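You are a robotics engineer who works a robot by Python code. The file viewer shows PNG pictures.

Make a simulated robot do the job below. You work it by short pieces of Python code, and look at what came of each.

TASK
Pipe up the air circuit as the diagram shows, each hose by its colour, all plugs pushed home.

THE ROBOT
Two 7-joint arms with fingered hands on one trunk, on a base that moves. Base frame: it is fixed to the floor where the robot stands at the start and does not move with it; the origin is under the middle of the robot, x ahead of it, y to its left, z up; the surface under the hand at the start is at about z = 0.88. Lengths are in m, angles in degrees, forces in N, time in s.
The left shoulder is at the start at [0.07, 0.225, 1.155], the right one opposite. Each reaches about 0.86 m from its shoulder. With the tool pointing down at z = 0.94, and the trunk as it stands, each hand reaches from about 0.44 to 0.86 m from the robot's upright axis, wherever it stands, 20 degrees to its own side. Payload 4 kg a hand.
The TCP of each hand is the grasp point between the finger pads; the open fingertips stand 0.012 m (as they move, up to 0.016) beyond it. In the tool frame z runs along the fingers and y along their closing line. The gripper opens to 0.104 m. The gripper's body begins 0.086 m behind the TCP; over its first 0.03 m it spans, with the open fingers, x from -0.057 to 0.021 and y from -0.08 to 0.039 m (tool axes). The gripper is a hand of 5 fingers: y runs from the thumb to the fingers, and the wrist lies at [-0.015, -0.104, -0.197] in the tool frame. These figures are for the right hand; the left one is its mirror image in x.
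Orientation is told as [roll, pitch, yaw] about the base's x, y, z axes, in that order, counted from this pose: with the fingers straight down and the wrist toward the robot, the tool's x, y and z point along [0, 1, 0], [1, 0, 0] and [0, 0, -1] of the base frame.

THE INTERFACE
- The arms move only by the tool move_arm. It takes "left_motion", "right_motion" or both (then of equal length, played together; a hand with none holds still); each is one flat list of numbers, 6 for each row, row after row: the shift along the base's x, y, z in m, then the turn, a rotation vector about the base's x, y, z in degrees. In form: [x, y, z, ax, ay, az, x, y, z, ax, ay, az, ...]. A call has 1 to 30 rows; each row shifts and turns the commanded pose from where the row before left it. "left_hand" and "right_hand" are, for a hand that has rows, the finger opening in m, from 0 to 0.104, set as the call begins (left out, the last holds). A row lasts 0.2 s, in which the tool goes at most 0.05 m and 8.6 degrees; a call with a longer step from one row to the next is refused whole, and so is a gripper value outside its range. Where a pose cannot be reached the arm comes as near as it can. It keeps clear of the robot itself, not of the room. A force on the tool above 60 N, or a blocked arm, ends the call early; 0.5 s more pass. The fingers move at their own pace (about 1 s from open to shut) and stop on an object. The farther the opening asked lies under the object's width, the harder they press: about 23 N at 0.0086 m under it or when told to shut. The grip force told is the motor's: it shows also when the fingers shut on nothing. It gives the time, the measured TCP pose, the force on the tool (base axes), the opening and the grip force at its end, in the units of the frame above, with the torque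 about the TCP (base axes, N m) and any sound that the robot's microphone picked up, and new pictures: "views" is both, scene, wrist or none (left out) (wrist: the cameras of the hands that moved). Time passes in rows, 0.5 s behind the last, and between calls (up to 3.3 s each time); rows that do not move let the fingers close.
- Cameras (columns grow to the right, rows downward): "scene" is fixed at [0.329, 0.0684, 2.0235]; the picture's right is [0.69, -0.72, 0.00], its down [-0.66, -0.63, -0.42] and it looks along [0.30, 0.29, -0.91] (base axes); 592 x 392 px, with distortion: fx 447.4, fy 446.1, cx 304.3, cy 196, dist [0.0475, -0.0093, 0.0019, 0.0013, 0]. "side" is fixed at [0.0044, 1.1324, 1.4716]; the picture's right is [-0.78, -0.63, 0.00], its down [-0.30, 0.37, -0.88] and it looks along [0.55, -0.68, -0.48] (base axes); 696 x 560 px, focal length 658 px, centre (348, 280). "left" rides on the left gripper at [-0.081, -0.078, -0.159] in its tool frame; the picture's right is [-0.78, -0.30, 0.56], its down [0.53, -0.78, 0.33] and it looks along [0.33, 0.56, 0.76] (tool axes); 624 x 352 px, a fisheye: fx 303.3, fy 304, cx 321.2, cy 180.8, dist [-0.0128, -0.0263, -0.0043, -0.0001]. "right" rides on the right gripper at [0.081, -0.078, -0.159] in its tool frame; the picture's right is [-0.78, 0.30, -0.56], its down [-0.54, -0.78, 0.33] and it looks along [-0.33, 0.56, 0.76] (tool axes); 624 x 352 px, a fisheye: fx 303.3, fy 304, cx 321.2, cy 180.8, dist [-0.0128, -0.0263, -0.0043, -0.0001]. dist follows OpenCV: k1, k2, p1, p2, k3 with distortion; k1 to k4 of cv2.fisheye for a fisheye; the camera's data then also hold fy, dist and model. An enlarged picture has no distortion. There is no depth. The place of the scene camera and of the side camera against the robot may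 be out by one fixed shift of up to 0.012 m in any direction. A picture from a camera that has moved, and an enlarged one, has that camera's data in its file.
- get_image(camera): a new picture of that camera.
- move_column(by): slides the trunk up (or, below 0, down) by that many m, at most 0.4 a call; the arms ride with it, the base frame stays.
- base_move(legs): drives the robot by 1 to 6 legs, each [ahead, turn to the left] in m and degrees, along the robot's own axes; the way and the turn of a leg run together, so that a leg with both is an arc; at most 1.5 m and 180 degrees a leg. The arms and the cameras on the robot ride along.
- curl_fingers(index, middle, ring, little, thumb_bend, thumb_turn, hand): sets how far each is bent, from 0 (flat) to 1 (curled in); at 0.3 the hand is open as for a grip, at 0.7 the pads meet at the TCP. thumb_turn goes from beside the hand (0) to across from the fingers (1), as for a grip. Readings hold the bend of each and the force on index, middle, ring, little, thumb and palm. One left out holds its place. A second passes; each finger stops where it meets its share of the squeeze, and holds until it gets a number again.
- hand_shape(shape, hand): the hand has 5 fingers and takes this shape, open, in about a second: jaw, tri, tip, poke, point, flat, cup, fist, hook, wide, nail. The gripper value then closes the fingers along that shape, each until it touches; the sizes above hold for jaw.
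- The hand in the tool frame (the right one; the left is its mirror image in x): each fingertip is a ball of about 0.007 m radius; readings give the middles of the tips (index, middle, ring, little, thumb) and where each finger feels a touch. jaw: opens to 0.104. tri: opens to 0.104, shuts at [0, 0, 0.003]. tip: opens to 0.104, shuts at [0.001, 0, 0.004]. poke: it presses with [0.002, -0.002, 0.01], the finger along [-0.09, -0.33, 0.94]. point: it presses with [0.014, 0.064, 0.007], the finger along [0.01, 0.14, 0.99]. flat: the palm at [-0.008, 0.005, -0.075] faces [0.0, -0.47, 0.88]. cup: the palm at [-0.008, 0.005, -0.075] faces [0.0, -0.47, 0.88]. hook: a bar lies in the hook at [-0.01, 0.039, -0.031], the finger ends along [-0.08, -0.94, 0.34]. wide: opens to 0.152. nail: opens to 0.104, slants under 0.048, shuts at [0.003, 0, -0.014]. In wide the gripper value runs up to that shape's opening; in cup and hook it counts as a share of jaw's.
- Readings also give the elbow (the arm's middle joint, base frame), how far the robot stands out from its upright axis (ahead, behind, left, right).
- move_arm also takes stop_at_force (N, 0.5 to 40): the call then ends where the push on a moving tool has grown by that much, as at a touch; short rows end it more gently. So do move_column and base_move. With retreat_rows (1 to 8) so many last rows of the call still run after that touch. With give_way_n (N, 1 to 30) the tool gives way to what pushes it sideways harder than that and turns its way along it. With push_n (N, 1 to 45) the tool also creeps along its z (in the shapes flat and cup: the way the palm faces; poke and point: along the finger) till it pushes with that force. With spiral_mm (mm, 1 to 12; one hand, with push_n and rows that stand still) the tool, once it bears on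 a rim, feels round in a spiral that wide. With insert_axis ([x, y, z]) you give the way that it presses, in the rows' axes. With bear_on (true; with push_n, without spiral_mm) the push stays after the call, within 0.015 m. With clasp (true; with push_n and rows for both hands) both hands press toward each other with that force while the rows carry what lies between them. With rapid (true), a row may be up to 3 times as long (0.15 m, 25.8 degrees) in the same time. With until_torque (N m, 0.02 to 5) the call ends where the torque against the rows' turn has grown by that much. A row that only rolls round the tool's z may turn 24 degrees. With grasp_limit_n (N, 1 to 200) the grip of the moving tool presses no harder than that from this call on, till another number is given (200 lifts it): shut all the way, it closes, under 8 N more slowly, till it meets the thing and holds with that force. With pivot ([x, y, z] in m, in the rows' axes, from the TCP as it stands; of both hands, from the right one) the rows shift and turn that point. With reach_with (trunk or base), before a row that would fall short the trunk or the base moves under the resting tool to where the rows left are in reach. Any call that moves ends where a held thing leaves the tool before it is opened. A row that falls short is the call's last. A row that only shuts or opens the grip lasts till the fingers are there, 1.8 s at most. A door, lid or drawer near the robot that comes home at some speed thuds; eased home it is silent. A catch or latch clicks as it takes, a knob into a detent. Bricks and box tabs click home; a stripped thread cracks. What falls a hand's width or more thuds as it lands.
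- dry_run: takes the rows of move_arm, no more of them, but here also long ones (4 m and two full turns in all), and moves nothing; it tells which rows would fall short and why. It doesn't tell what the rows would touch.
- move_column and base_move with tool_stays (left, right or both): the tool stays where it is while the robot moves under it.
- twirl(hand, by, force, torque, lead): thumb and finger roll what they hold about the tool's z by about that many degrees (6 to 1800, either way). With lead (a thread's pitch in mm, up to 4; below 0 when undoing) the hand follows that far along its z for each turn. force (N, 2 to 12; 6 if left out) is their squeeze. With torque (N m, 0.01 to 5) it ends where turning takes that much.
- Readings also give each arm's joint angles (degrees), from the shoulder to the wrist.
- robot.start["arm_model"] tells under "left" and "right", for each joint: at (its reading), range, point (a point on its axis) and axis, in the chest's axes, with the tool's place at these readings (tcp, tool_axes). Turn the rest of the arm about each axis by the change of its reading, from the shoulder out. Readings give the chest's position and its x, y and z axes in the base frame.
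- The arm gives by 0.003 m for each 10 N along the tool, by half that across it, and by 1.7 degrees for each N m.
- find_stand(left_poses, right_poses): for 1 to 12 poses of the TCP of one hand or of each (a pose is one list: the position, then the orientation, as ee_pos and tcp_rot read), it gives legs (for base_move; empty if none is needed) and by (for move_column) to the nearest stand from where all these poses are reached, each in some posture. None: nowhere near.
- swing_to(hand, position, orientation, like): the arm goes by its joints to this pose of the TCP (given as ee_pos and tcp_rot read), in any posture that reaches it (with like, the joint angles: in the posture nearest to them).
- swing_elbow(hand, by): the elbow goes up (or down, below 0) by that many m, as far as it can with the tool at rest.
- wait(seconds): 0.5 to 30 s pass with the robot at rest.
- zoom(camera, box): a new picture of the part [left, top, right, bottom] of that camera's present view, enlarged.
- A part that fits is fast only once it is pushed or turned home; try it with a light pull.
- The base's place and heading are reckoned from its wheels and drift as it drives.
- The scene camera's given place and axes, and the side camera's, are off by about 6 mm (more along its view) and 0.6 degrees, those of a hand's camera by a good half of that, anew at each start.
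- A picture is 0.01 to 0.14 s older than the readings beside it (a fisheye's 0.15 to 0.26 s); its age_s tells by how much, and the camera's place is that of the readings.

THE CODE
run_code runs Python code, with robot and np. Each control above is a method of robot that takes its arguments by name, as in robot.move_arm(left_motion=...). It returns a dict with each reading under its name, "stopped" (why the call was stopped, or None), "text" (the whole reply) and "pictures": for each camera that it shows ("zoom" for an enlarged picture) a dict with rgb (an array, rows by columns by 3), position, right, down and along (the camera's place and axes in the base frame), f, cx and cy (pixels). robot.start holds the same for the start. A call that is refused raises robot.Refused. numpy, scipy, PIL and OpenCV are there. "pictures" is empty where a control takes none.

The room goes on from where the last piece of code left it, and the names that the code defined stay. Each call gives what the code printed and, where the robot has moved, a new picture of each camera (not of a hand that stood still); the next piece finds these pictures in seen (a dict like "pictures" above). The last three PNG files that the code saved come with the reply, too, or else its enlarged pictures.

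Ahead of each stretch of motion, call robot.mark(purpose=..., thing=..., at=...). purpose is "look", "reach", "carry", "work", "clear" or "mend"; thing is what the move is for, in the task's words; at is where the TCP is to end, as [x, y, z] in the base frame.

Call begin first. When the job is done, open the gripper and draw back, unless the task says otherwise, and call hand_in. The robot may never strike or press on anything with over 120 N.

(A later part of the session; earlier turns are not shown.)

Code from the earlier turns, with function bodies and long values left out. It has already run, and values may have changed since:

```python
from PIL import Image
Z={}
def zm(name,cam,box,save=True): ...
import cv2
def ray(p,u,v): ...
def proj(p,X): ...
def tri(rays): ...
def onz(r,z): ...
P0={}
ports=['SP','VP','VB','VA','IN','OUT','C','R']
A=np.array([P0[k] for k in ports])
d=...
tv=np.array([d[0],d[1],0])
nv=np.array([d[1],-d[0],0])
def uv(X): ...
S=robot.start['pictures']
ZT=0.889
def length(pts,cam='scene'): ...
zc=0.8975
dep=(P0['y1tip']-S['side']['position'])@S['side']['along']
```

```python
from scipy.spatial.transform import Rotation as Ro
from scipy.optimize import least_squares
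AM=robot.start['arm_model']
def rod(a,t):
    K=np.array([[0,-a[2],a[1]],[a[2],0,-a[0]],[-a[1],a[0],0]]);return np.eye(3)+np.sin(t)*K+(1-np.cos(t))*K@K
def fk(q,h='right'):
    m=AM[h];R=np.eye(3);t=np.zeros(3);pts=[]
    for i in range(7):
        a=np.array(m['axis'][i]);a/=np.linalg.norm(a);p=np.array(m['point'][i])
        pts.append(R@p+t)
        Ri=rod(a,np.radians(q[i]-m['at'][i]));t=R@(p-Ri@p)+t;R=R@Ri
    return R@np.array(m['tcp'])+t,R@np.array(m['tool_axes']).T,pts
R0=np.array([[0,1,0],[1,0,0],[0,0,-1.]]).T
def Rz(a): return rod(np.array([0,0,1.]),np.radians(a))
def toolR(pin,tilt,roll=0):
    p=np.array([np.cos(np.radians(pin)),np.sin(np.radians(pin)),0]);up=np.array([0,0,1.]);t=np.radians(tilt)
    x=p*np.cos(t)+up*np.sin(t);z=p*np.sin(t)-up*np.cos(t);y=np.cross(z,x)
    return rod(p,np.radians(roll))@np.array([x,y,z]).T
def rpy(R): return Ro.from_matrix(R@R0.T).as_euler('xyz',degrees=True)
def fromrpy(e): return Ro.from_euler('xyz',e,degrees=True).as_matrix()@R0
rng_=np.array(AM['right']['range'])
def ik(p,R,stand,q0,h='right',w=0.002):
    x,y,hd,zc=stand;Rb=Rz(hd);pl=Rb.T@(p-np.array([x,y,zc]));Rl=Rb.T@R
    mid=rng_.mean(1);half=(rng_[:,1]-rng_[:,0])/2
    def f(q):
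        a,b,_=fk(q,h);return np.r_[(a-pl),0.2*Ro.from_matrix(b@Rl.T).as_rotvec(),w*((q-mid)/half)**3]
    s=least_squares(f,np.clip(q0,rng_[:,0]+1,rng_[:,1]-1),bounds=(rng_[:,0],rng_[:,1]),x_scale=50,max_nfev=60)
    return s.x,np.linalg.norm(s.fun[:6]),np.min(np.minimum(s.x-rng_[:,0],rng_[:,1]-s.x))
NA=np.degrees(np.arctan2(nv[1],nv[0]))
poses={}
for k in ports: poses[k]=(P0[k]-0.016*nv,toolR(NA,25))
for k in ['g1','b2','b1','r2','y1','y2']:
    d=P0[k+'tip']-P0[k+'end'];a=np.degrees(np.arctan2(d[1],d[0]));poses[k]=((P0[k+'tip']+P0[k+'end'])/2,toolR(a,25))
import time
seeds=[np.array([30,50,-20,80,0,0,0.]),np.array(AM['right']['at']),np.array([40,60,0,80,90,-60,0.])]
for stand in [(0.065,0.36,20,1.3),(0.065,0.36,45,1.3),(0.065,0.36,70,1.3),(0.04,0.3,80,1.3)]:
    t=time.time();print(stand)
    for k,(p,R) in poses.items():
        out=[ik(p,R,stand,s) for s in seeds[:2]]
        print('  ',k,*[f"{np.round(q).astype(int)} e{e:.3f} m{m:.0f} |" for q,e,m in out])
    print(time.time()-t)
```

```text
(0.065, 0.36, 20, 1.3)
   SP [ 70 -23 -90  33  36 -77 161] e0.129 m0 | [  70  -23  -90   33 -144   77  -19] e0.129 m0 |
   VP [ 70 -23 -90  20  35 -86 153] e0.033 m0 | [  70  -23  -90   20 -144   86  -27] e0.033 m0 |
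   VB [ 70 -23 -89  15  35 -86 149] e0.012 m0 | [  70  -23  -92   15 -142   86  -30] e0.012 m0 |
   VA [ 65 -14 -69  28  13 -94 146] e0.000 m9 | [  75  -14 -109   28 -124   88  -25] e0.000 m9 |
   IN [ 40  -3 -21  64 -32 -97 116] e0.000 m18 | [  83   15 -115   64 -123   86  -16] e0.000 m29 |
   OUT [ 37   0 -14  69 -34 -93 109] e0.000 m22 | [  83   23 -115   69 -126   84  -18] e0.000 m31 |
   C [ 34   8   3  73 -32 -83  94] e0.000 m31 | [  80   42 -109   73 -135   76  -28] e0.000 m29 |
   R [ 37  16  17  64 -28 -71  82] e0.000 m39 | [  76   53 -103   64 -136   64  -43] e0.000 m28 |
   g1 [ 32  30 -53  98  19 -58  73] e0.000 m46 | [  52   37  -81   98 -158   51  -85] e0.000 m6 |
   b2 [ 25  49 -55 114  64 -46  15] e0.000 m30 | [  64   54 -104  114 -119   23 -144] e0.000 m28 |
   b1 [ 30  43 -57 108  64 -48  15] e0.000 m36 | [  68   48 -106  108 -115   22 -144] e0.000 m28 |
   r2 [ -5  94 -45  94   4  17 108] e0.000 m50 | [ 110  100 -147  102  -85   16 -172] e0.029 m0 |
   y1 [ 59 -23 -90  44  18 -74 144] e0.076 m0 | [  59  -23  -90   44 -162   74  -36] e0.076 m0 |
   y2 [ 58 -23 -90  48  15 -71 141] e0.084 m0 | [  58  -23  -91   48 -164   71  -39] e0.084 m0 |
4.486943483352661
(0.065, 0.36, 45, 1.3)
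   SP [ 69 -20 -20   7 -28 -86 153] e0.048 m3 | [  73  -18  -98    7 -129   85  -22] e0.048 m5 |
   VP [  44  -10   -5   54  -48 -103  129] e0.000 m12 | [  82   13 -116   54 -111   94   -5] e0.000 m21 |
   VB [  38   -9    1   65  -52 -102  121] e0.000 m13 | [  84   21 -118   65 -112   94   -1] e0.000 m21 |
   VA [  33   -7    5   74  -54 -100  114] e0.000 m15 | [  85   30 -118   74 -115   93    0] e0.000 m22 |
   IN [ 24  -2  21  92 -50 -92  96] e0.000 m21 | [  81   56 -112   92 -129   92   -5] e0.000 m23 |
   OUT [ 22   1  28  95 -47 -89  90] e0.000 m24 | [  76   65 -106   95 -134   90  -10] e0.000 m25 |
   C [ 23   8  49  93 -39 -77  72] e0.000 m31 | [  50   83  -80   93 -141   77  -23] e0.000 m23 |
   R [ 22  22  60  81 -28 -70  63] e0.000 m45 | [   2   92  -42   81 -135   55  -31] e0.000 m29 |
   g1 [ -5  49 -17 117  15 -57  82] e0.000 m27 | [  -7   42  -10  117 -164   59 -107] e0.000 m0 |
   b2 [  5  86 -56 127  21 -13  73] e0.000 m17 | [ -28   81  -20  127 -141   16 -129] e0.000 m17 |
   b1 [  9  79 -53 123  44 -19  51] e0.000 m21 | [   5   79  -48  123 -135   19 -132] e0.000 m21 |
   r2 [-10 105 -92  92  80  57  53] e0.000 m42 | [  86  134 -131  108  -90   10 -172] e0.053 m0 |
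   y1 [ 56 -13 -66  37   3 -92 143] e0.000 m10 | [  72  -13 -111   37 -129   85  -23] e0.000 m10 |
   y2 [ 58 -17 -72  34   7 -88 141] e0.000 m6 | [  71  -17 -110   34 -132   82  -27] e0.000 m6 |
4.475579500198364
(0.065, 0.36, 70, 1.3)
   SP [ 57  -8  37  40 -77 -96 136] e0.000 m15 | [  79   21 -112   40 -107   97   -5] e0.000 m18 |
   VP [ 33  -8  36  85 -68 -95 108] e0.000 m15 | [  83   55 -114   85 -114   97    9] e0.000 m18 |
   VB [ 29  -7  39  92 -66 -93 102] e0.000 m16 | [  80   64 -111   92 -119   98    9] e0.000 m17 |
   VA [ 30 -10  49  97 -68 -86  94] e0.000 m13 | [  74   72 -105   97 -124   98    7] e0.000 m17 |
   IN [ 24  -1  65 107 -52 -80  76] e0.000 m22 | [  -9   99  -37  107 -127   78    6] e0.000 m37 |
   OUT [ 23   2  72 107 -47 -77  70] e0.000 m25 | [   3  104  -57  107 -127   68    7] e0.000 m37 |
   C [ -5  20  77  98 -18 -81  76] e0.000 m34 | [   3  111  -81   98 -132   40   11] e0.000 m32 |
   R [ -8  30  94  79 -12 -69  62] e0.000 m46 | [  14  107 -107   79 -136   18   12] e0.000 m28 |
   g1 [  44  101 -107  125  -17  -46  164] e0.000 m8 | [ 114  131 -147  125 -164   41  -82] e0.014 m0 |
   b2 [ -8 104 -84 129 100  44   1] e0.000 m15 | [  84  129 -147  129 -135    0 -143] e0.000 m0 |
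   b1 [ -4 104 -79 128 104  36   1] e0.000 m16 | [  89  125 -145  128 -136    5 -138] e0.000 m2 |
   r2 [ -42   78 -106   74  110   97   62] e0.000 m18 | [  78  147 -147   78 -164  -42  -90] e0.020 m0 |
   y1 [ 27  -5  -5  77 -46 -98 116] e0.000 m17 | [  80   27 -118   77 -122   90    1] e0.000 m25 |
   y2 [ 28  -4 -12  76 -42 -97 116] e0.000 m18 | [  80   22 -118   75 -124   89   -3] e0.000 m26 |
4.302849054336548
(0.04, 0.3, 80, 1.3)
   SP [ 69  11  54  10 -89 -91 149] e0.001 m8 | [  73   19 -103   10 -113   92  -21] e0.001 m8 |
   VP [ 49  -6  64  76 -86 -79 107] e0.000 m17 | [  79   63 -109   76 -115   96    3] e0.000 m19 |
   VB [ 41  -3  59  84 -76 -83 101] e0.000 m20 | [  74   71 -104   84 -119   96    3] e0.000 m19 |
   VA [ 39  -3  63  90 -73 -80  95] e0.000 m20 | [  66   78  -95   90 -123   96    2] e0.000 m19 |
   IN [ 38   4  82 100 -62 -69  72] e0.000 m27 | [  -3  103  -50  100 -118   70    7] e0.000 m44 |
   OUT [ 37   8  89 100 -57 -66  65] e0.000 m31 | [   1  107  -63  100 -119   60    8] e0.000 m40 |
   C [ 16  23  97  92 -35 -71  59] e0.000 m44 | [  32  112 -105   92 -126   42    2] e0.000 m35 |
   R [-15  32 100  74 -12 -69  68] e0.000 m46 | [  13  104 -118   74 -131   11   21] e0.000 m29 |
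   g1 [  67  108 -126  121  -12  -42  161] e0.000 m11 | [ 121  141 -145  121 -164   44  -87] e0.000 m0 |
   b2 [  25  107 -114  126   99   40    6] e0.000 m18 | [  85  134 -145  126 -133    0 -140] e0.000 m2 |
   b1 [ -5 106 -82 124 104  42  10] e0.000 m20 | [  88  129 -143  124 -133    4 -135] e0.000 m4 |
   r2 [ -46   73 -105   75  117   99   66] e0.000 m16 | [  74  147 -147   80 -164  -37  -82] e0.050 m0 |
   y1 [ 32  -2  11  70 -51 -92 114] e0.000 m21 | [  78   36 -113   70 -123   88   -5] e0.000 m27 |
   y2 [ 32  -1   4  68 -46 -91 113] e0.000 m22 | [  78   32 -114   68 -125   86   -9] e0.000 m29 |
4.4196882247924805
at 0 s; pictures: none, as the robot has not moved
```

```python
def ev(stand,keys,verbose=False):
    res=[]
    for k in keys:
        p,R=poses[k]
        q,e,m=ik(p,R,stand,np.array([50,70,-80,90,-125,60,-30.]))
        res.append((k,q,e,m))
        if verbose: print('  ',k,np.round(q).astype(int),f'e{e:.3f} m{m:.0f}')
    return res
keys=['SP','VP','R','g1','b2','r2','y2']
t=time.time()
for u in [0.10,0.16]:
  for v in [0.33,0.42]:
    for hd in [40,55]:
      for zc in [1.2,1.35]:
        b=u*nv+v*tv
        r=ev((b[0],b[1],hd,zc),keys)
        print(u,v,hd,zc,' '.join(f"{k}:{m:.0f}/{q[3]:.0f}"+('!' if e>0.002 else '') for k,q,e,m in r))
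print(time.time()-t)
```

```text
0.1 0.33 40 1.2 SP:3/7! VP:19/30 R:30/72 g1:19/113 b2:17/127 r2:26/97 y2:0/22!
0.1 0.33 40 1.35 SP:5/7! VP:5/7! R:31/55 g1:2/96 b2:32/109 r2:48/80 y2:0/15!
0.1 0.33 55 1.2 SP:5/7! VP:17/62 R:36/76 g1:13/122 b2:11/133 r2:33/91 y2:28/57
0.1 0.33 55 1.35 SP:5/7! VP:27/42 R:38/61 g1:3/105 b2:17/114 r2:47/74 y2:17/27
0.1 0.42 40 1.2 SP:5/7! VP:20/59 R:36/56 g1:26/114 b2:0/127! r2:34/76 y2:22/63
0.1 0.42 40 1.35 SP:5/7! VP:31/37 R:32/34 g1:11/97 b2:4/105 r2:37/56 y2:13/38
0.1 0.42 55 1.2 SP:16/34 VP:17/79 R:40/59 g1:17/121 b2:18/126 r2:28/67 y2:26/83
0.1 0.42 55 1.35 SP:5/7! VP:28/63 R:36/38 g1:17/103 b2:27/108 r2:37/44 y2:31/64
0.16 0.33 40 1.2 SP:0/8! VP:16/57 R:37/88 g1:12/125 b2:6/138 r2:24/104 y2:3/42
0.16 0.33 40 1.35 SP:2/7! VP:23/34 R:23/74 g1:0/106! b2:26/118 r2:44/87 y2:0/24!
0.16 0.33 55 1.2 SP:6/8! VP:15/78 R:29/91 g1:4/134 b2:1/143 r2:33/97 y2:24/67
0.16 0.33 55 1.35 SP:5/7! VP:23/62 R:31/77 g1:0/114 b2:8/122 r2:0/85! y2:19/45
0.16 0.42 40 1.2 SP:6/10 VP:18/76 R:44/74 g1:18/126 b2:0/136! r2:32/83 y2:20/74
0.16 0.42 40 1.35 SP:5/7! VP:25/60 R:31/58 g1:7/108 b2:24/114 r2:50/64 y2:15/54
0.16 0.42 55 1.2 SP:14/57 VP:14/93 R:31/75 g1:11/132 b2:9/135 r2:8/73 y2:24/91
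0.16 0.42 55 1.35 SP:23/34 VP:23/79 R:44/59 g1:0/113! b2:4/116 r2:0/72! y2:28/74
18.9467830657959
at 0 s; pictures: none, as the robot has not moved
```

```python
for u,v,hd,zc in [(0.13,0.45,55,1.156),(0.13,0.45,55,1.27),(0.12,0.45,60,1.27)]:
    b=u*nv+v*tv;print(u,v,hd,zc,b)
    ev((b[0],b[1],hd,zc),list(poses),True)
r=robot.find_stand(right_poses=[list(poses[k][0])+list(rpy(poses[k][1])) for k in ['SP','VP','VB','IN','R','g1','b2','r2','y2']])
print(r['text'])
```

```text
0.13 0.45 55 1.156 [0.0081 0.4683 0.    ]
   SP [ 100   22 -121   59  -99  102   -9] e0.000 m13
   VP [ 106   53 -122   92 -111  103   -6] e0.000 m12
   VB [ 105   62 -118   97 -116  105   -9] e0.000 m10
   VA [ 101   71 -112  101 -122  106  -14] e0.000 m9
   IN [ -10  115  -22  104 -113   74  -17] e0.000 m32
   OUT [   6  114  -38  102 -116   71  -23] e0.000 m33
   C [  15  118  -63   88 -110   47  -37] e0.000 m29
   R [  7 114 -75  62 -78  27 -68] e0.000 m33
   g1 [  72  117  -96  128 -134   32  -90] e0.000 m16
   b2 [   4  134  -80  131 -129  -37 -127] e0.000 m13
   b1 [   4  132  -72  129 -129  -31 -121] e0.000 m15
   r2 [  36  117 -142   63 -124  -74  -95] e0.000 m5
   y1 [ 102   28 -122   97 -114   94   -6] e0.000 m21
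   y2 [ 102   24 -121   97 -115   92   -8] e0.000 m23
0.13 0.45 55 1.27 [0.0081 0.4683 0.    ]
   SP [  84   19 -115   50 -108   96   -7] e0.000 m19
   VP [  87   51 -115   85 -119   96   -1] e0.000 m19
   VB [  85   59 -112   90 -123   96   -3] e0.000 m19
   VA [  81   67 -107   94 -128   95   -7] e0.000 m20
   IN [  36   88  -64   98 -136   84  -19] e0.000 m28
   OUT [ -13  100  -28   96 -129   68  -15] e0.000 m35
   C [  -4  106  -57   81 -121   40  -21] e0.000 m41
   R [ -4  99 -70  54 -89  21 -54] e0.000 m48
   g1 [ 106  114 -140  118 -156   29  -83] e0.000 m7
   b2 [   8  112  -86  120 -120  -29 -143] e0.000 m24
   b1 [   7  110  -77  119 -122  -23 -138] e0.000 m25
   r2 [ -34   85 -106   51  -82  -89 -102] e0.000 m26
   y1 [  85   26 -120   87 -126   89   -3] e0.000 m26
   y2 [  85   22 -120   87 -127   88   -6] e0.000 m27
0.12 0.45 60 1.27 [-0.0016  0.4657  0.    ]
   SP [  85   28 -116   55 -108   96   -5] e0.000 m19
   VP [  85   59 -112   87 -121   96   -2] e0.000 m19
   VB [  82   67 -108   92 -126   96   -5] e0.000 m19
   VA [  75   75 -100   95 -130   95   -8] e0.000 m20
   IN [ -11  101  -31   97 -127   71  -10] e0.000 m37
   OUT [  -6  106  -45   95 -124   59  -10] e0.000 m40
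   C [  -3  108  -68   78 -117   32  -18] e0.000 m39
   R [ -6  98 -82  48 -61  15 -71] e0.000 m46
   g1 [ 106  123 -137  117 -149   28  -94] e0.000 m10
   b2 [   4  113  -90  118 -115  -38 -147] e0.000 m25
   b1 [   6  112  -84  118 -117  -31 -141] e0.000 m26
   r2 [  83  131 -147   54 -164  -56  -83] e0.015 m0
   y1 [  85   34 -119   91 -127   90   -3] e0.000 m25
   y2 [  85   30 -119   91 -129   89   -5] e0.000 m26
legs: [[0.0, 80.5], [0.4562, 0.0], [0.0, -20.5]]
by: 0.0
at 0 s; pictures: scene, side
```

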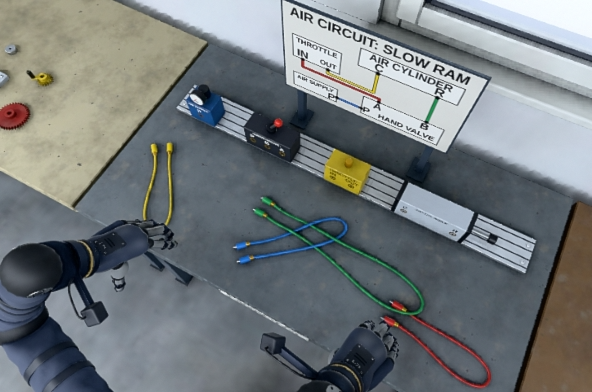

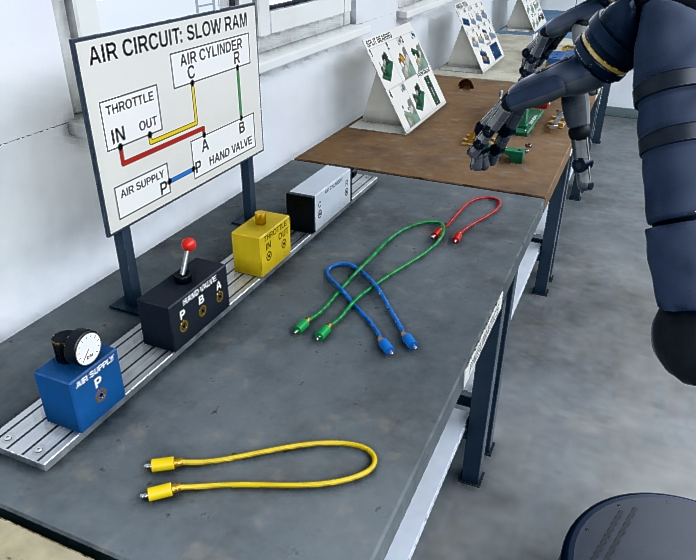

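```python
from scipy import ndimage as ndi
from scipy.optimize import minimize
def projN(p,X):
    X=np.asarray(X,float)-p['position']
    c=np.stack([X@p['right'],X@p['down'],X@p['along']],-1)
    return np.stack([p['cx']+p['f']*c[...,0]/c[...,2],p['cy']+p.get('fy',p['f'])*c[...,1]/c[...,2]],-1)
def zoom_at(cam,X,base=None,mag=6):
    if base is None: base=robot.get_image(camera=cam)['pictures'][cam]
    u,v=proj(base,X);H,W=base['rgb'].shape[:2];w,h=W/mag/2,H/mag/2
    if not(0<u<W and 0<v<H): return None
    u=np.clip(u,w,W-w);v=np.clip(v,h,H-h)
    return robot.zoom(camera=cam,box=[float(u-w),float(v-h),float(u+w),float(v+h)])['pictures']['zoom']
def rect(p,X,a,b,half=0.03,res=0.00025):
    g=np.arange(-half,half+1e-9,res);A_,B_=np.meshgrid(g,g)
    q=projN(p,X+A_[...,None]*a+B_[...,None]*b).astype(np.float32)
    return cv2.remap(p['rgb'],q[...,0],q[...,1],cv2.INTER_LINEAR),g
UP=np.array([0,0,1.])
def find_port(p,X,search=0.018):
    res=0.00025;im,g=rect(p,X,-tv,-UP,search+0.012,res);f=cv2.GaussianBlur(im.astype(np.float32),(0,0),1)
    n=int(0.0112/res);yy,xx=np.mgrid[-n:n+1,-n:n+1];rr=np.hypot(xx,yy)
    bins=(rr/2).astype(int);bins[rr>n]=-1
    N=(bins>=0).sum();tot=cv2.filter2D(f,-1,(bins>=0).astype(np.float32));sq=cv2.filter2D(f*f,-1,(bins>=0).astype(np.float32))
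    bet=0
    for b in range(bins.max()+1):
        k=(bins==b).astype(np.float32);s=cv2.filter2D(f,-1,k);bet=bet+s*s/k.sum()
    sc=(bet-tot*tot/N).sum(-1)/((sq-tot*tot/N).sum(-1)+N*60)
    sc[:n]=0;sc[-n:]=0;sc[:,:n]=0;sc[:,-n:]=0
    i,j=np.unravel_index(sc.argmax(),sc.shape)
    di=0.5*(sc[i-1,j]-sc[i+1,j])/(sc[i-1,j]-2*sc[i,j]+sc[i+1,j]);dj=0.5*(sc[i,j-1]-sc[i,j+1])/(sc[i,j-1]-2*sc[i,j]+sc[i,j+1])
    Y=X-tv*(g[0]+(j+dj)*res)-UP*(g[0]+(i+di)*res)
    im=im.copy();cv2.circle(im,(int(j),int(i)),int(0.012/res),(255,0,0),1);cv2.circle(im,(int(j),int(i)),1,(255,0,0),-1)
    return Y,sc[i,j],im
def sheet(ims,name,cols=4):
    h=max(i.shape[0] for i in ims);w=max(i.shape[1] for i in ims);rows=(len(ims)+cols-1)//cols
    o=np.zeros((rows*h,cols*w,3),np.uint8)
    for k,i in enumerate(ims): o[k//cols*h:k//cols*h+i.shape[0],k%cols*w:k%cols*w+i.shape[1]]=i
    Image.fromarray(o).save(name)
OBS0=[];ims=[]
for cam,ks in [('scene',ports),('side',ports),('right',['VB','VA','IN','OUT','C','R']),('left',['VB','VA','IN','OUT','C'])]:
    base=robot.get_image(camera=cam)['pictures'][cam]
    for k in ks:
        p=zoom_at(cam,P0[k],base)
        if p is None: continue
        Y,s,im=find_port(p,P0[k]);ims.append(im)
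        print(cam,k,np.round(uv(Y-P0[k])*1000,1),round(float(s),2))
        OBS0.append((cam,k,p['position'].copy(),(Y-p['position'])/np.linalg.norm(Y-p['position']),s))
sheet(ims,'ports0.png',7)
```

```text
scene SP [-0.   0.2  0.1] 0.83
scene VP [0.  0.2 0.1] 0.79
scene VB [ 0.  -0.   0.7] 0.8
scene VA [ 0.  -0.1  0.8] 0.81
scene IN [ 0.  -0.1  1. ] 0.94
scene OUT [0.  0.1 0.7] 0.94
scene C [0.  0.2 1.2] 0.95
scene R [-0.   0.5  1.5] 0.95
side SP [-0.  -0.6 -0.6] 0.9
side VP [-0.  -0.6 -0.9] 0.82
side VB [ 0.  -0.7 -0.5] 0.84
side VA [-0.  -0.5 -0.5] 0.83
side IN [-0.  -1.  -0.6] 0.92
side OUT [ 0.  -1.3 -0.7] 0.92
side C [-0.  -1.7 -0.7] 0.94
side R [ 0.  -1.8 -1.1] 0.92
right VB [-0.  13.4 -8.6] 0.76
right VA [ 0.  12.4 -8.6] 0.8
right IN [-0.   9.8 -8.8] 0.95
right OUT [-0.   8.8 -8.9] 0.96
right C [-0.   6.6 -9. ] 0.96
right R [ 0.   5.2 -9.3] 0.96
left VB [0.  7.2 7.4] 0.91
left VA [-0.   7.7  7.2] 0.92
left IN [-0.   9.9  6.9] 0.95
left OUT [ 0.  10.9  6.8] 0.95
left C [ 0.  13.9  6.5] 0.96
at 0 s; pictures: ports0.png
```

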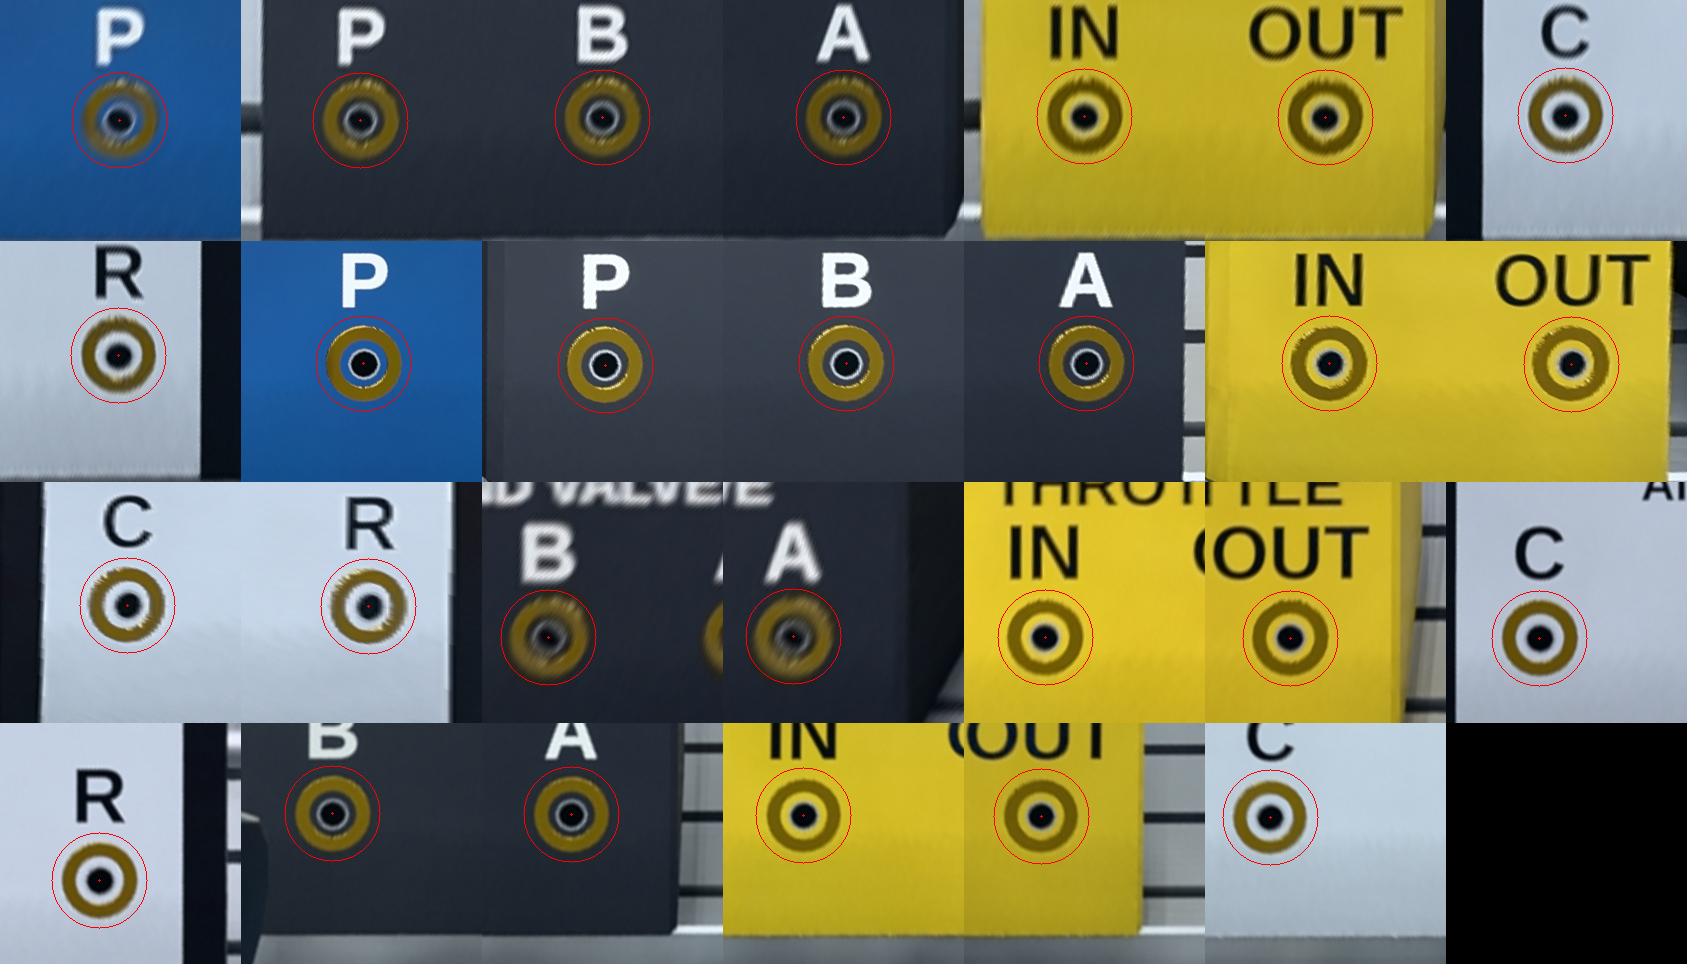

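```python
RB,LB=0.008,0.026
def colmap(rgb,col):
    f=rgb.astype(np.float32)+4;r,g,b=f[...,0],f[...,1],f[...,2];m=f.max(-1)
    if col=='g': s=(g-np.maximum(r,0.8*b))/m
    if col=='b': s=(b-r)/m-0.15
    if col=='r': s=(r-np.maximum(g*1.15,b))/m
    if col=='y': s=(np.minimum(r,g*1.05)-b)/m-0.05
    return np.clip(s/0.45,0,1)
def perp(d):
    a=np.cross(d,UP);a/=np.linalg.norm(a);return a,np.cross(a,d)
def dirv(yaw,pit): 
    y,p=np.radians(yaw),np.radians(pit);return np.array([np.cos(y)*np.cos(p),np.sin(y)*np.cos(p),np.sin(p)])
def cyl(c,d,s0,s1,r0,r1=None,n=48):
    a,b=perp(d);t=np.linspace(0,2*np.pi,n,endpoint=False);ring=np.cos(t)[:,None]*a+np.sin(t)[:,None]*b
    return np.r_[c+s0*d+r0*ring,c+s1*d+(r1 or r0)*ring]
def hull(p,X): return cv2.convexHull(projN(p,X).astype(np.float32))[:,0].astype(float)
def edge_pts(p,col,c,d,rng):
    H=hull(p,cyl(c,d,-LB/2,LB/2,RB));cm=colmap(p['rgb'],col);Hc=np.r_[H,H[:1]];s=np.r_[0,np.cumsum(np.linalg.norm(np.diff(Hc,axis=0),axis=1))]
    ss=np.linspace(0,s[-1],90,endpoint=False);P=np.c_[np.interp(ss,s,Hc[:,0]),np.interp(ss,s,Hc[:,1])]
    T=np.roll(P,-1,0)-np.roll(P,1,0);N=np.c_[T[:,1],-T[:,0]];N/=np.linalg.norm(N,axis=1)[:,None]
    N*=np.sign(((P-P.mean(0))*N).sum(1))[:,None]
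    sc=p['f']/((c-p['position'])@p['along']);o=np.arange(-rng*sc,rng*sc,0.25);out=[]
    for a,n in zip(P,N):
        q=a+o[:,None]*n;v=ndi.map_coordinates(cm,[q[:,1],q[:,0]],order=1,mode='nearest')
        idx=np.where((v[:-1]>0.5)&(v[1:]<=0.5))[0]
        if len(idx) and v[-1]<0.5: out.append(q[idx[np.argmin(abs(o[idx]))]])
    return np.array(out),sc
def sdist(H,Q):
    Hf=H.astype(np.float32).reshape(-1,1,2);return np.array([cv2.pointPolygonTest(Hf,(float(x),float(y)),True) for x,y in Q])
def fit_plug(pics,col,c,yaw,pit=0.,prior=(0.02,0.02,0.02,30,10),rngs=(0.006,0.004,0.002,0.0012)):
    x0=np.r_[np.array(c)*1000,yaw,pit];x=x0.copy();pr=np.r_[np.array(prior[:3])*1000,prior[3:]]
    for rng in rngs:
        E=[edge_pts(p,col,x[:3]/1000,dirv(*x[3:]),rng) for p in pics]
        def f(y):
            X=cyl(y[:3]/1000,dirv(*y[3:]),-LB/2,LB/2,RB)
            return np.concatenate([sdist(hull(p,X),e)/sc*1000 for p,(e,sc) in zip(pics,E) if len(e)]+[(y-x0)/pr*0.5])
        def jac(y): return np.stack([(f(y+0.05*e)-f(y-0.05*e))/0.1 for e in np.eye(5)],1)
        s=least_squares(f,x,jac=jac,loss='cauchy',f_scale=rng*250,max_nfev=25);x=s.x
    return x[:3]/1000,x[3],x[4],float(np.median(abs(s.fun))),len(s.fun)-5
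def draw_plug(p,c,d,half=0.035,size=260):
    sc=p['f']/((c-p['position'])@p['along']);m=projN(p,c);k=size/(2*half*sc)
    M=np.array([[k,0,size/2-k*m[0]],[0,k,size/2-k*m[1]]]);im=cv2.warpAffine(p['rgb'],M,(size,size),flags=cv2.INTER_CUBIC)
    for X in [cyl(c,d,-LB/2,LB/2,RB),cyl(c,d,LB/2,LB/2+0.010,0.0026),cyl(c,d,-LB/2,-LB/2-0.010,0.0054,0.0045)]:
        H=hull(p,X)*k+M[:,2];cv2.polylines(im,[np.round(H*8).astype(np.int32)],True,(255,0,255),1,cv2.LINE_AA,3)
    return im
plugs=['y1','y2','g1','g2','b1','b2','r1','r2'];ims=[];PL0={}
for k in plugs:
    d=P0[k+'tip']-P0[k+'end'];PL0[k]=((P0[k+'tip']+P0[k+'end'])/2,np.degrees(np.arctan2(d[1],d[0])))
for cam,ks in [('scene',plugs),('side',plugs),('right',plugs[2:]),('left',plugs[2:])]:
    base=robot.get_image(camera=cam)['pictures'][cam]
    for k in ks:
        c,yaw=PL0[k];c=c+{'right':np.array([0.002,0.008,-0.006]),'left':np.array([-0.006,0.006,0])}.get(cam,0)
        p=zoom_at(cam,c,base)
        if p is None: continue
        c2,y2,p2,e,n=fit_plug([p],k[0],c,yaw,prior=(0.01,0.01,0.002,10,3),rngs=(0.01,0.008,0.006,0.004,0.002,0.0015))
        print(cam,k,np.round(uv(c2-PL0[k][0])*1000,1),round(y2,1),round(p2,1),round(e,2),n)
        ims.append(draw_plug(p,c2,dirv(y2,p2)))
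        OBS0.append((cam,k,p['position'].copy(),(c2-p['position'])/np.linalg.norm(c2-p['position']),e))
sheet(ims,'plugs0.png',7)
```

```text
scene y1 [0.9 0.6 0. ] 51.6 -4.6 0.1 79
scene y2 [ 0.9  0.3 -0. ] 59.2 -5.8 0.07 79
scene g1 [1.2 2.5 0.2] 108.2 14.8 0.13 85
scene g2 [1.1 2.6 0.3] 109.4 14.6 0.17 85
scene b1 [-7.1 -8.1 30.8] 151.3 1.6 0.33 88
scene b2 [-7.2 -8.6 36.1] 151.1 1.7 0.26 90
scene r1 [ 2.2  1.4 -0.6] 102.3 0.6 0.14 88
scene r2 [ 1.9  0.8 -0.4] 108.0 -3.8 0.11 71
side y1 [ 13.  -12.9 -17.2] 46.0 -3.3 0.09 80
side y2 [ 13.2 -13.  -19. ] 53.0 -5.3 0.07 79
side g1 [  7.1 -11.1 -10.9] 103.8 2.0 0.07 84
side g2 [  6.6 -12.4 -11.9] 105.1 1.9 0.06 85
side b1 [-40.4 109.7  77.2] 138.7 17.9 0.29 84
side b2 [-49.1 153.4 105. ] 134.4 19.8 0.31 84
side r1 [ 13.8 -51.3 -26.9] 102.0 -0.3 0.12 87
side r2 [ 18.7 -82.3 -41.3] 106.1 -3.0 0.16 87
right g1 [-40.4 -20.   46.7] 101.2 -3.3 0.1 72
right g2 [-36.7 -20.   47.2] 103.7 -2.8 0.21 73
right b1 [-34.5 -30.6  67.1] 150.6 -0.2 0.28 74
right b2 [-32.8 -30.5  75.2] 149.7 -0.3 0.21 67
right r1 [  1.4   4.5 -15.4] 102.7 2.2 0.1 77
right r2 [  0.2   4.1 -15. ] 108.8 1.0 0.05 85
left g1 [7.9 8.8 0.4] 102.9 0.2 0.07 90
left g2 [7.8 8.8 0.1] 108.5 4.9 0.07 90
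left b1 [-19.9   5.1  42.1] 143.0 -17.2 0.15 79
left b2 [4.3 7.1 4.1] 148.8 -5.4 0.13 85
left r1 [ 23.2  -5.2 -20.2] 99.8 -1.8 0.11 70
left r2 [ 17.4  -0.4 -13.8] 107.8 1.1 0.2 84
at 0 s; pictures: plugs0.png
```

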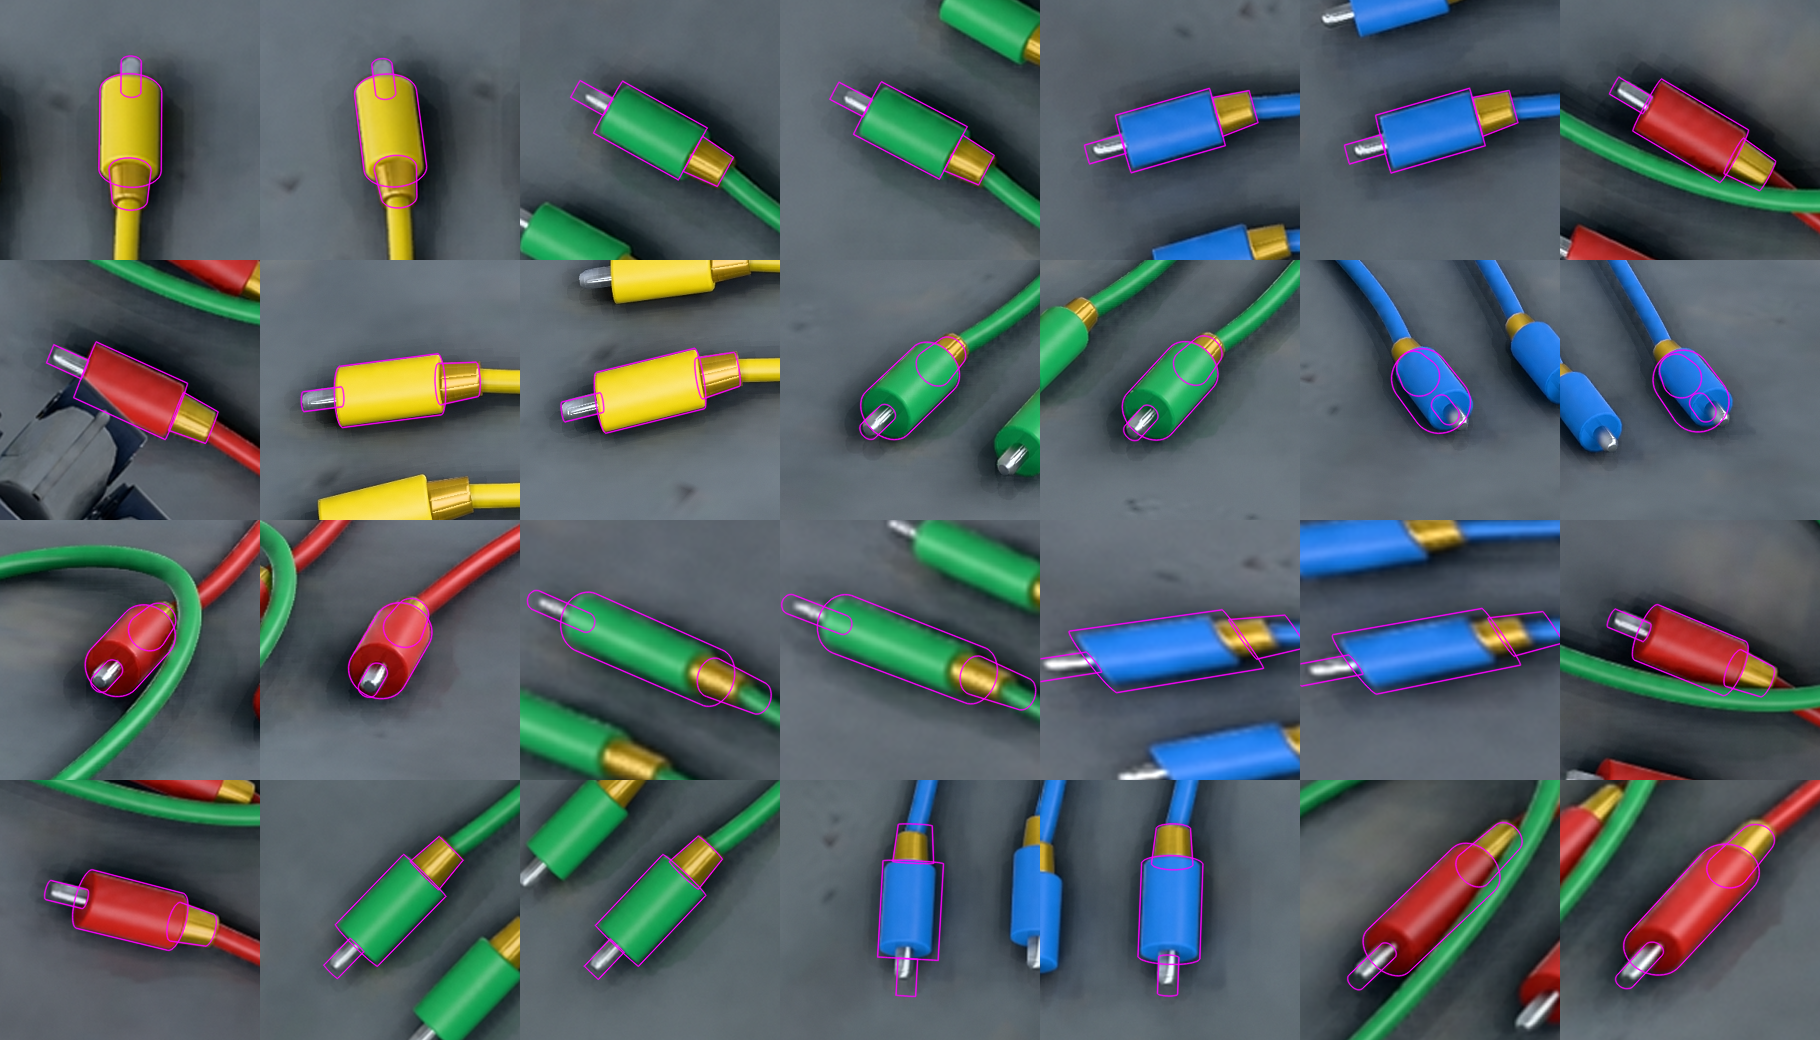

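```python
RB,LB,LP=0.0078,0.026,0.009
def colmap(rgb,col):
    f=rgb.astype(np.float32)+4;r,g,b=f[...,0],f[...,1],f[...,2];m=np.maximum(f.max(-1),70)
    if col=='g': s=(g-np.maximum(r*1.15,b))/m
    if col=='b': s=(b-np.maximum(r*1.5,g))/m
    if col=='r': s=(r-np.maximum(g*1.3,b*1.3))/m*0.8
    if col=='y': s=((np.minimum(r,g*1.05)-b)/m-0.1)*0.7
    return np.clip(s/0.36,0,1)
def fit_plug(pics,col,c,yaw,pit=0.,prior=(0.02,0.02,0.02,30,10),rngs=(0.006,0.004,0.002,0.0012)):
    x0=np.r_[np.array(c)*1000,yaw,pit];x=x0.copy();pr=np.r_[np.array(prior[:3])*1000,prior[3:]]
    for rng in rngs:
        E=[edge_pts(p,col,x[:3]/1000,dirv(*x[3:]),rng) for p in pics]
        if sum(len(e) for e,_ in E)<8: continue
        def f(y):
            X=cyl(y[:3]/1000,dirv(*y[3:]),-LB/2,LB/2,RB)
            return np.concatenate([sdist(hull(p,X),e)/sc*1000 for p,(e,sc) in zip(pics,E) if len(e)])
        for it in range(8):
            r=f(x);J=np.stack([(f(x+0.05*e)-f(x-0.05*e))/0.1 for e in np.eye(5)],1)
            s=rng*250;w=1/(1+(r/s)**2)/(1.0)**2
            H=J.T@(J*w[:,None])+np.diag(1/pr**2);x=x-np.linalg.solve(H,J.T@(w*r)+(x-x0)/pr**2)
    return x[:3]/1000,x[3],x[4],float(np.median(abs(r))),len(r)
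OBS0=[o for o in OBS0 if o[1] in ports];ims=[]
for cam,ks in [('scene',plugs),('side',plugs),('right',plugs[2:]),('left',plugs[2:])]:
    base=robot.get_image(camera=cam)['pictures'][cam]
    for k in ks:
        c,yaw=PL0[k];c=c+{'right':np.array([-0.006,0.008,0]),'left':np.array([0.004,0.009,0])}.get(cam,0)
        p=zoom_at(cam,c,base)
        c2,y2,p2,e,n=fit_plug([p],k[0],c,yaw,prior=(0.01,0.01,0.001,10,2),rngs=(0.008,0.006,0.004,0.002,0.0015))
        print(cam,k,np.round(uv(c2-PL0[k][0])*1000,1),round(y2,1),round(p2,1),round(e,2),n)
        ims.append(draw_plug(p,c2,dirv(y2,p2)))
        OBS0.append((cam,k,p['position'].copy(),(c2-p['position'])/np.linalg.norm(c2-p['position']),e))
sheet(ims,'plugs0.png',7)
```

```text
scene y1 [ 0.7  0.7 -0. ] 50.4 -0.4 0.07 80
scene y2 [ 0.7  0.2 -0.1] 57.5 -0.4 0.15 80
scene g1 [ 1.2  1.  -0. ] 102.7 0.0 0.12 78
scene g2 [ 1.1  1.1 -0.1] 104.4 0.1 0.12 79
scene b1 [-0.3  0.8  0. ] 150.7 0.5 0.36 90
scene b2 [-0.1  0.9  0.1] 150.6 0.3 0.32 90
scene r1 [ 1.9  1.5 -0.1] 101.5 -0.4 0.17 88
scene r2 [ 1.7  1.2 -0. ] 108.5 -0.9 0.1 69
side y1 [-0.1  0.3 -0.1] 50.0 0.3 0.19 81
side y2 [-0.4  0.4 -0.1] 57.4 -0.5 0.17 80
side g1 [-0.8  3.3 -0.3] 104.4 2.0 0.24 83
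side g2 [-1.3  3.4 -0.3] 105.8 1.9 0.25 83
side b1 [-2.8  3.  -0.1] 149.1 1.5 0.09 83
side b2 [-2.9  3.  -0.1] 148.5 1.3 0.11 81
side r1 [-1.6  4.5 -0.3] 104.6 2.1 0.17 85
side r2 [-1.8  3.8 -0.2] 109.6 2.0 0.18 85
right g1 [-7.9  6.9  0.1] 103.4 -0.2 0.22 77
right g2 [-7.9  7.2  0. ] 104.9 -0.2 0.19 77
right b1 [-8.1  8.1 -0. ] 152.4 1.0 0.21 60
right b2 [-7.7  8.5 -0. ] 152.1 0.7 0.26 57
right r1 [-6.7  9.5 -0.2] 98.4 -0.9 0.31 73
right r2 [-6.1  9.1 -0.3] 107.8 -0.4 0.24 84
left g1 [ 8.5  8.7 -0.2] 103.4 0.7 0.16 90
left g2 [ 8.   8.5 -0.1] 104.6 0.2 0.13 90
left b1 [6.5 7.1 0. ] 150.9 -0.4 0.24 85
left b2 [6.7 6.9 0. ] 150.9 -0.4 0.16 85
left r1 [10.3 11.2 -0.1] 112.0 0.3 0.27 64
left r2 [ 8.9 11.6 -0.2] 108.2 0.5 0.32 82
at 0 s; pictures: plugs0.png
```

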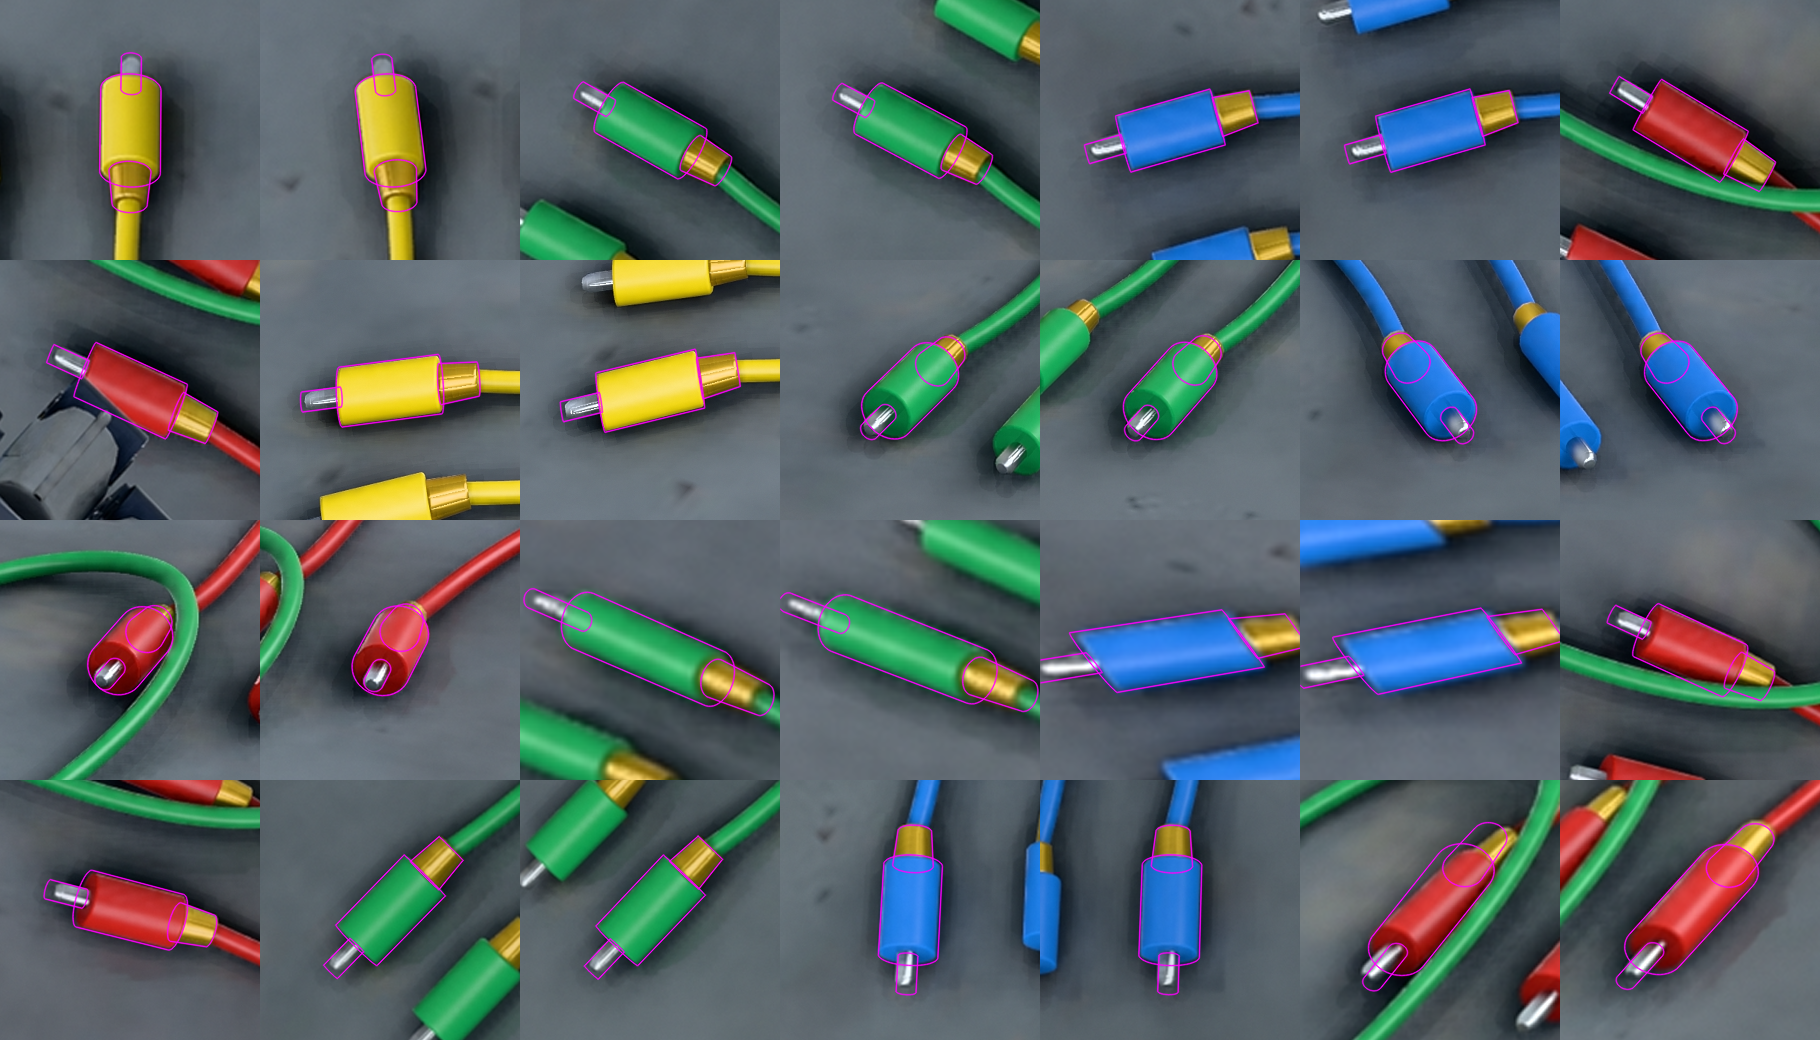

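```python
g=PL0['g1'][0]
robot.mark(purpose='reach',thing='green hose plug',at=[float(x) for x in g])
last=robot.base_move(legs=[[0,91],[0.39,0],[0.075,-35]])
print(last['text'])
if not last['stopped']:
    last=robot.move_column(by=0.09);print(last['text'])
```

```text
time_s: 8.4
left_ee_pos: [-0.2004, 0.941, 1.2118]
left_tcp_rot: [0.0, 0.1, 56.4]
left_force: [0.2, -0.5, -0.6]
left_ft_torque: [-0.03, 0.02, 0.01]
left_finger_gap: 0.1037
left_finger_force: 0.0
left_shape: jaw
left_bend: [0.3, 0.3, 0.3, 0.3, 0.3, 0.97]
left_finger forces: [0.0, 0.0, 0.0, 0.0, 0.0, 0.1]
left_fingertips: [[-0.0065, 0.0583, 0.0027], [0.0107, 0.0588, 0.004], [0.0276, 0.0599, 0.0003], [0.0436, 0.0573, -0.0193], [0.0004, -0.0594, 0.0021]]
left_joint angles: [-29.5, 84.2, 94.1, 117.9, 101.5, -115.2, 24.6]
left_elbow: [-0.4225, 0.8128, 1.1447]
right_ee_pos: [0.1914, 0.8505, 1.2253]
right_tcp_rot: [0.1, 0.0, 56.4]
right_force: [0.1, 0.3, -1.0]
right_ft_torque: [-0.01, -0.02, -0.04]
right_finger_gap: 0.1035
right_finger_force: 0.0
right_shape: jaw
right_bend: [0.3, 0.3, 0.3, 0.3, 0.3, 0.97]
right_finger forces: [0.0, 0.0, 0.0, 0.0, 0.0, 0.1]
right_fingertips: [[0.0062, 0.0577, 0.0032], [-0.0109, 0.0586, 0.0034], [-0.028, 0.0593, -0.0001], [-0.0432, 0.0571, -0.0191], [0.0001, -0.0589, 0.0011]]
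right_joint angles: [121.3, 7.0, -73.7, 94.4, -94.7, 105.9, -94.0]
right_elbow: [0.4019, 0.6044, 1.3311]
trunk travel left (down, up): [-0.65, 0.29]
robot x, y, heading: [0.0032, 0.4515, 56.5]
stands out: [0.513, 0.27, 0.618, 0.308]
chest position: [0.0052, 0.451, 1.1555]
chest axes: [[0.5534, 0.8329, -0.0006], [-0.8329, 0.5534, 0.0002], [0.0005, 0.0004, 1.0]]
time_s: 10.0
left_ee_pos: [-0.2022, 0.9407, 1.3025]
left_tcp_rot: [0.0, 0.1, 56.4]
left_force: [-0.1, -0.1, 1.2]
left_ft_torque: [-0.02, 0.03, -0.01]
left_finger_gap: 0.1037
left_finger_force: 0.1
left_shape: jaw
left_bend: [0.3, 0.3, 0.3, 0.3, 0.3, 0.97]
left_finger forces: [0.0, 0.0, 0.1, 0.1, 0.1, 0.1]
left_fingertips: [[-0.0065, 0.0583, 0.0027], [0.0107, 0.0588, 0.004], [0.0276, 0.0599, 0.0003], [0.0436, 0.0573, -0.0193], [0.0004, -0.0594, 0.0021]]
left_joint angles: [-30.1, 84.2, 94.6, 117.8, 101.4, -115.1, 24.5]
left_elbow: [-0.4228, 0.8082, 1.2304]
right_ee_pos: [0.1907, 0.8514, 1.3149]
right_tcp_rot: [0.0, 0.0, 56.4]
right_force: [0.5, -0.1, -0.3]
right_ft_torque: [-0.01, 0.02, 0.0]
right_finger_gap: 0.1035
right_finger_force: 0.0
right_shape: jaw
right_bend: [0.3, 0.3, 0.3, 0.3, 0.3, 0.97]
right_finger forces: [0.0, 0.1, 0.0, 0.1, 0.1, 0.0]
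right_fingertips: [[0.0062, 0.0577, 0.0032], [-0.0109, 0.0586, 0.0034], [-0.028, 0.0593, -0.0001], [-0.0432, 0.0571, -0.0191], [0.0001, -0.0589, 0.0011]]
right_joint angles: [121.3, 7.0, -73.7, 94.3, -94.7, 105.9, -94.1]
right_elbow: [0.401, 0.605, 1.4206]
trunk travel left (down, up): [-0.74, 0.2]
robot x, y, heading: [0.0032, 0.4514, 56.5]
stands out: [0.513, 0.27, 0.619, 0.308]
chest position: [0.0046, 0.4502, 1.2434]
chest axes: [[0.5534, 0.8329, -0.0003], [-0.8329, 0.5534, -0.0004], [-0.0002, 0.0005, 1.0]]
at 10 s; pictures: scene, right, left, side
```

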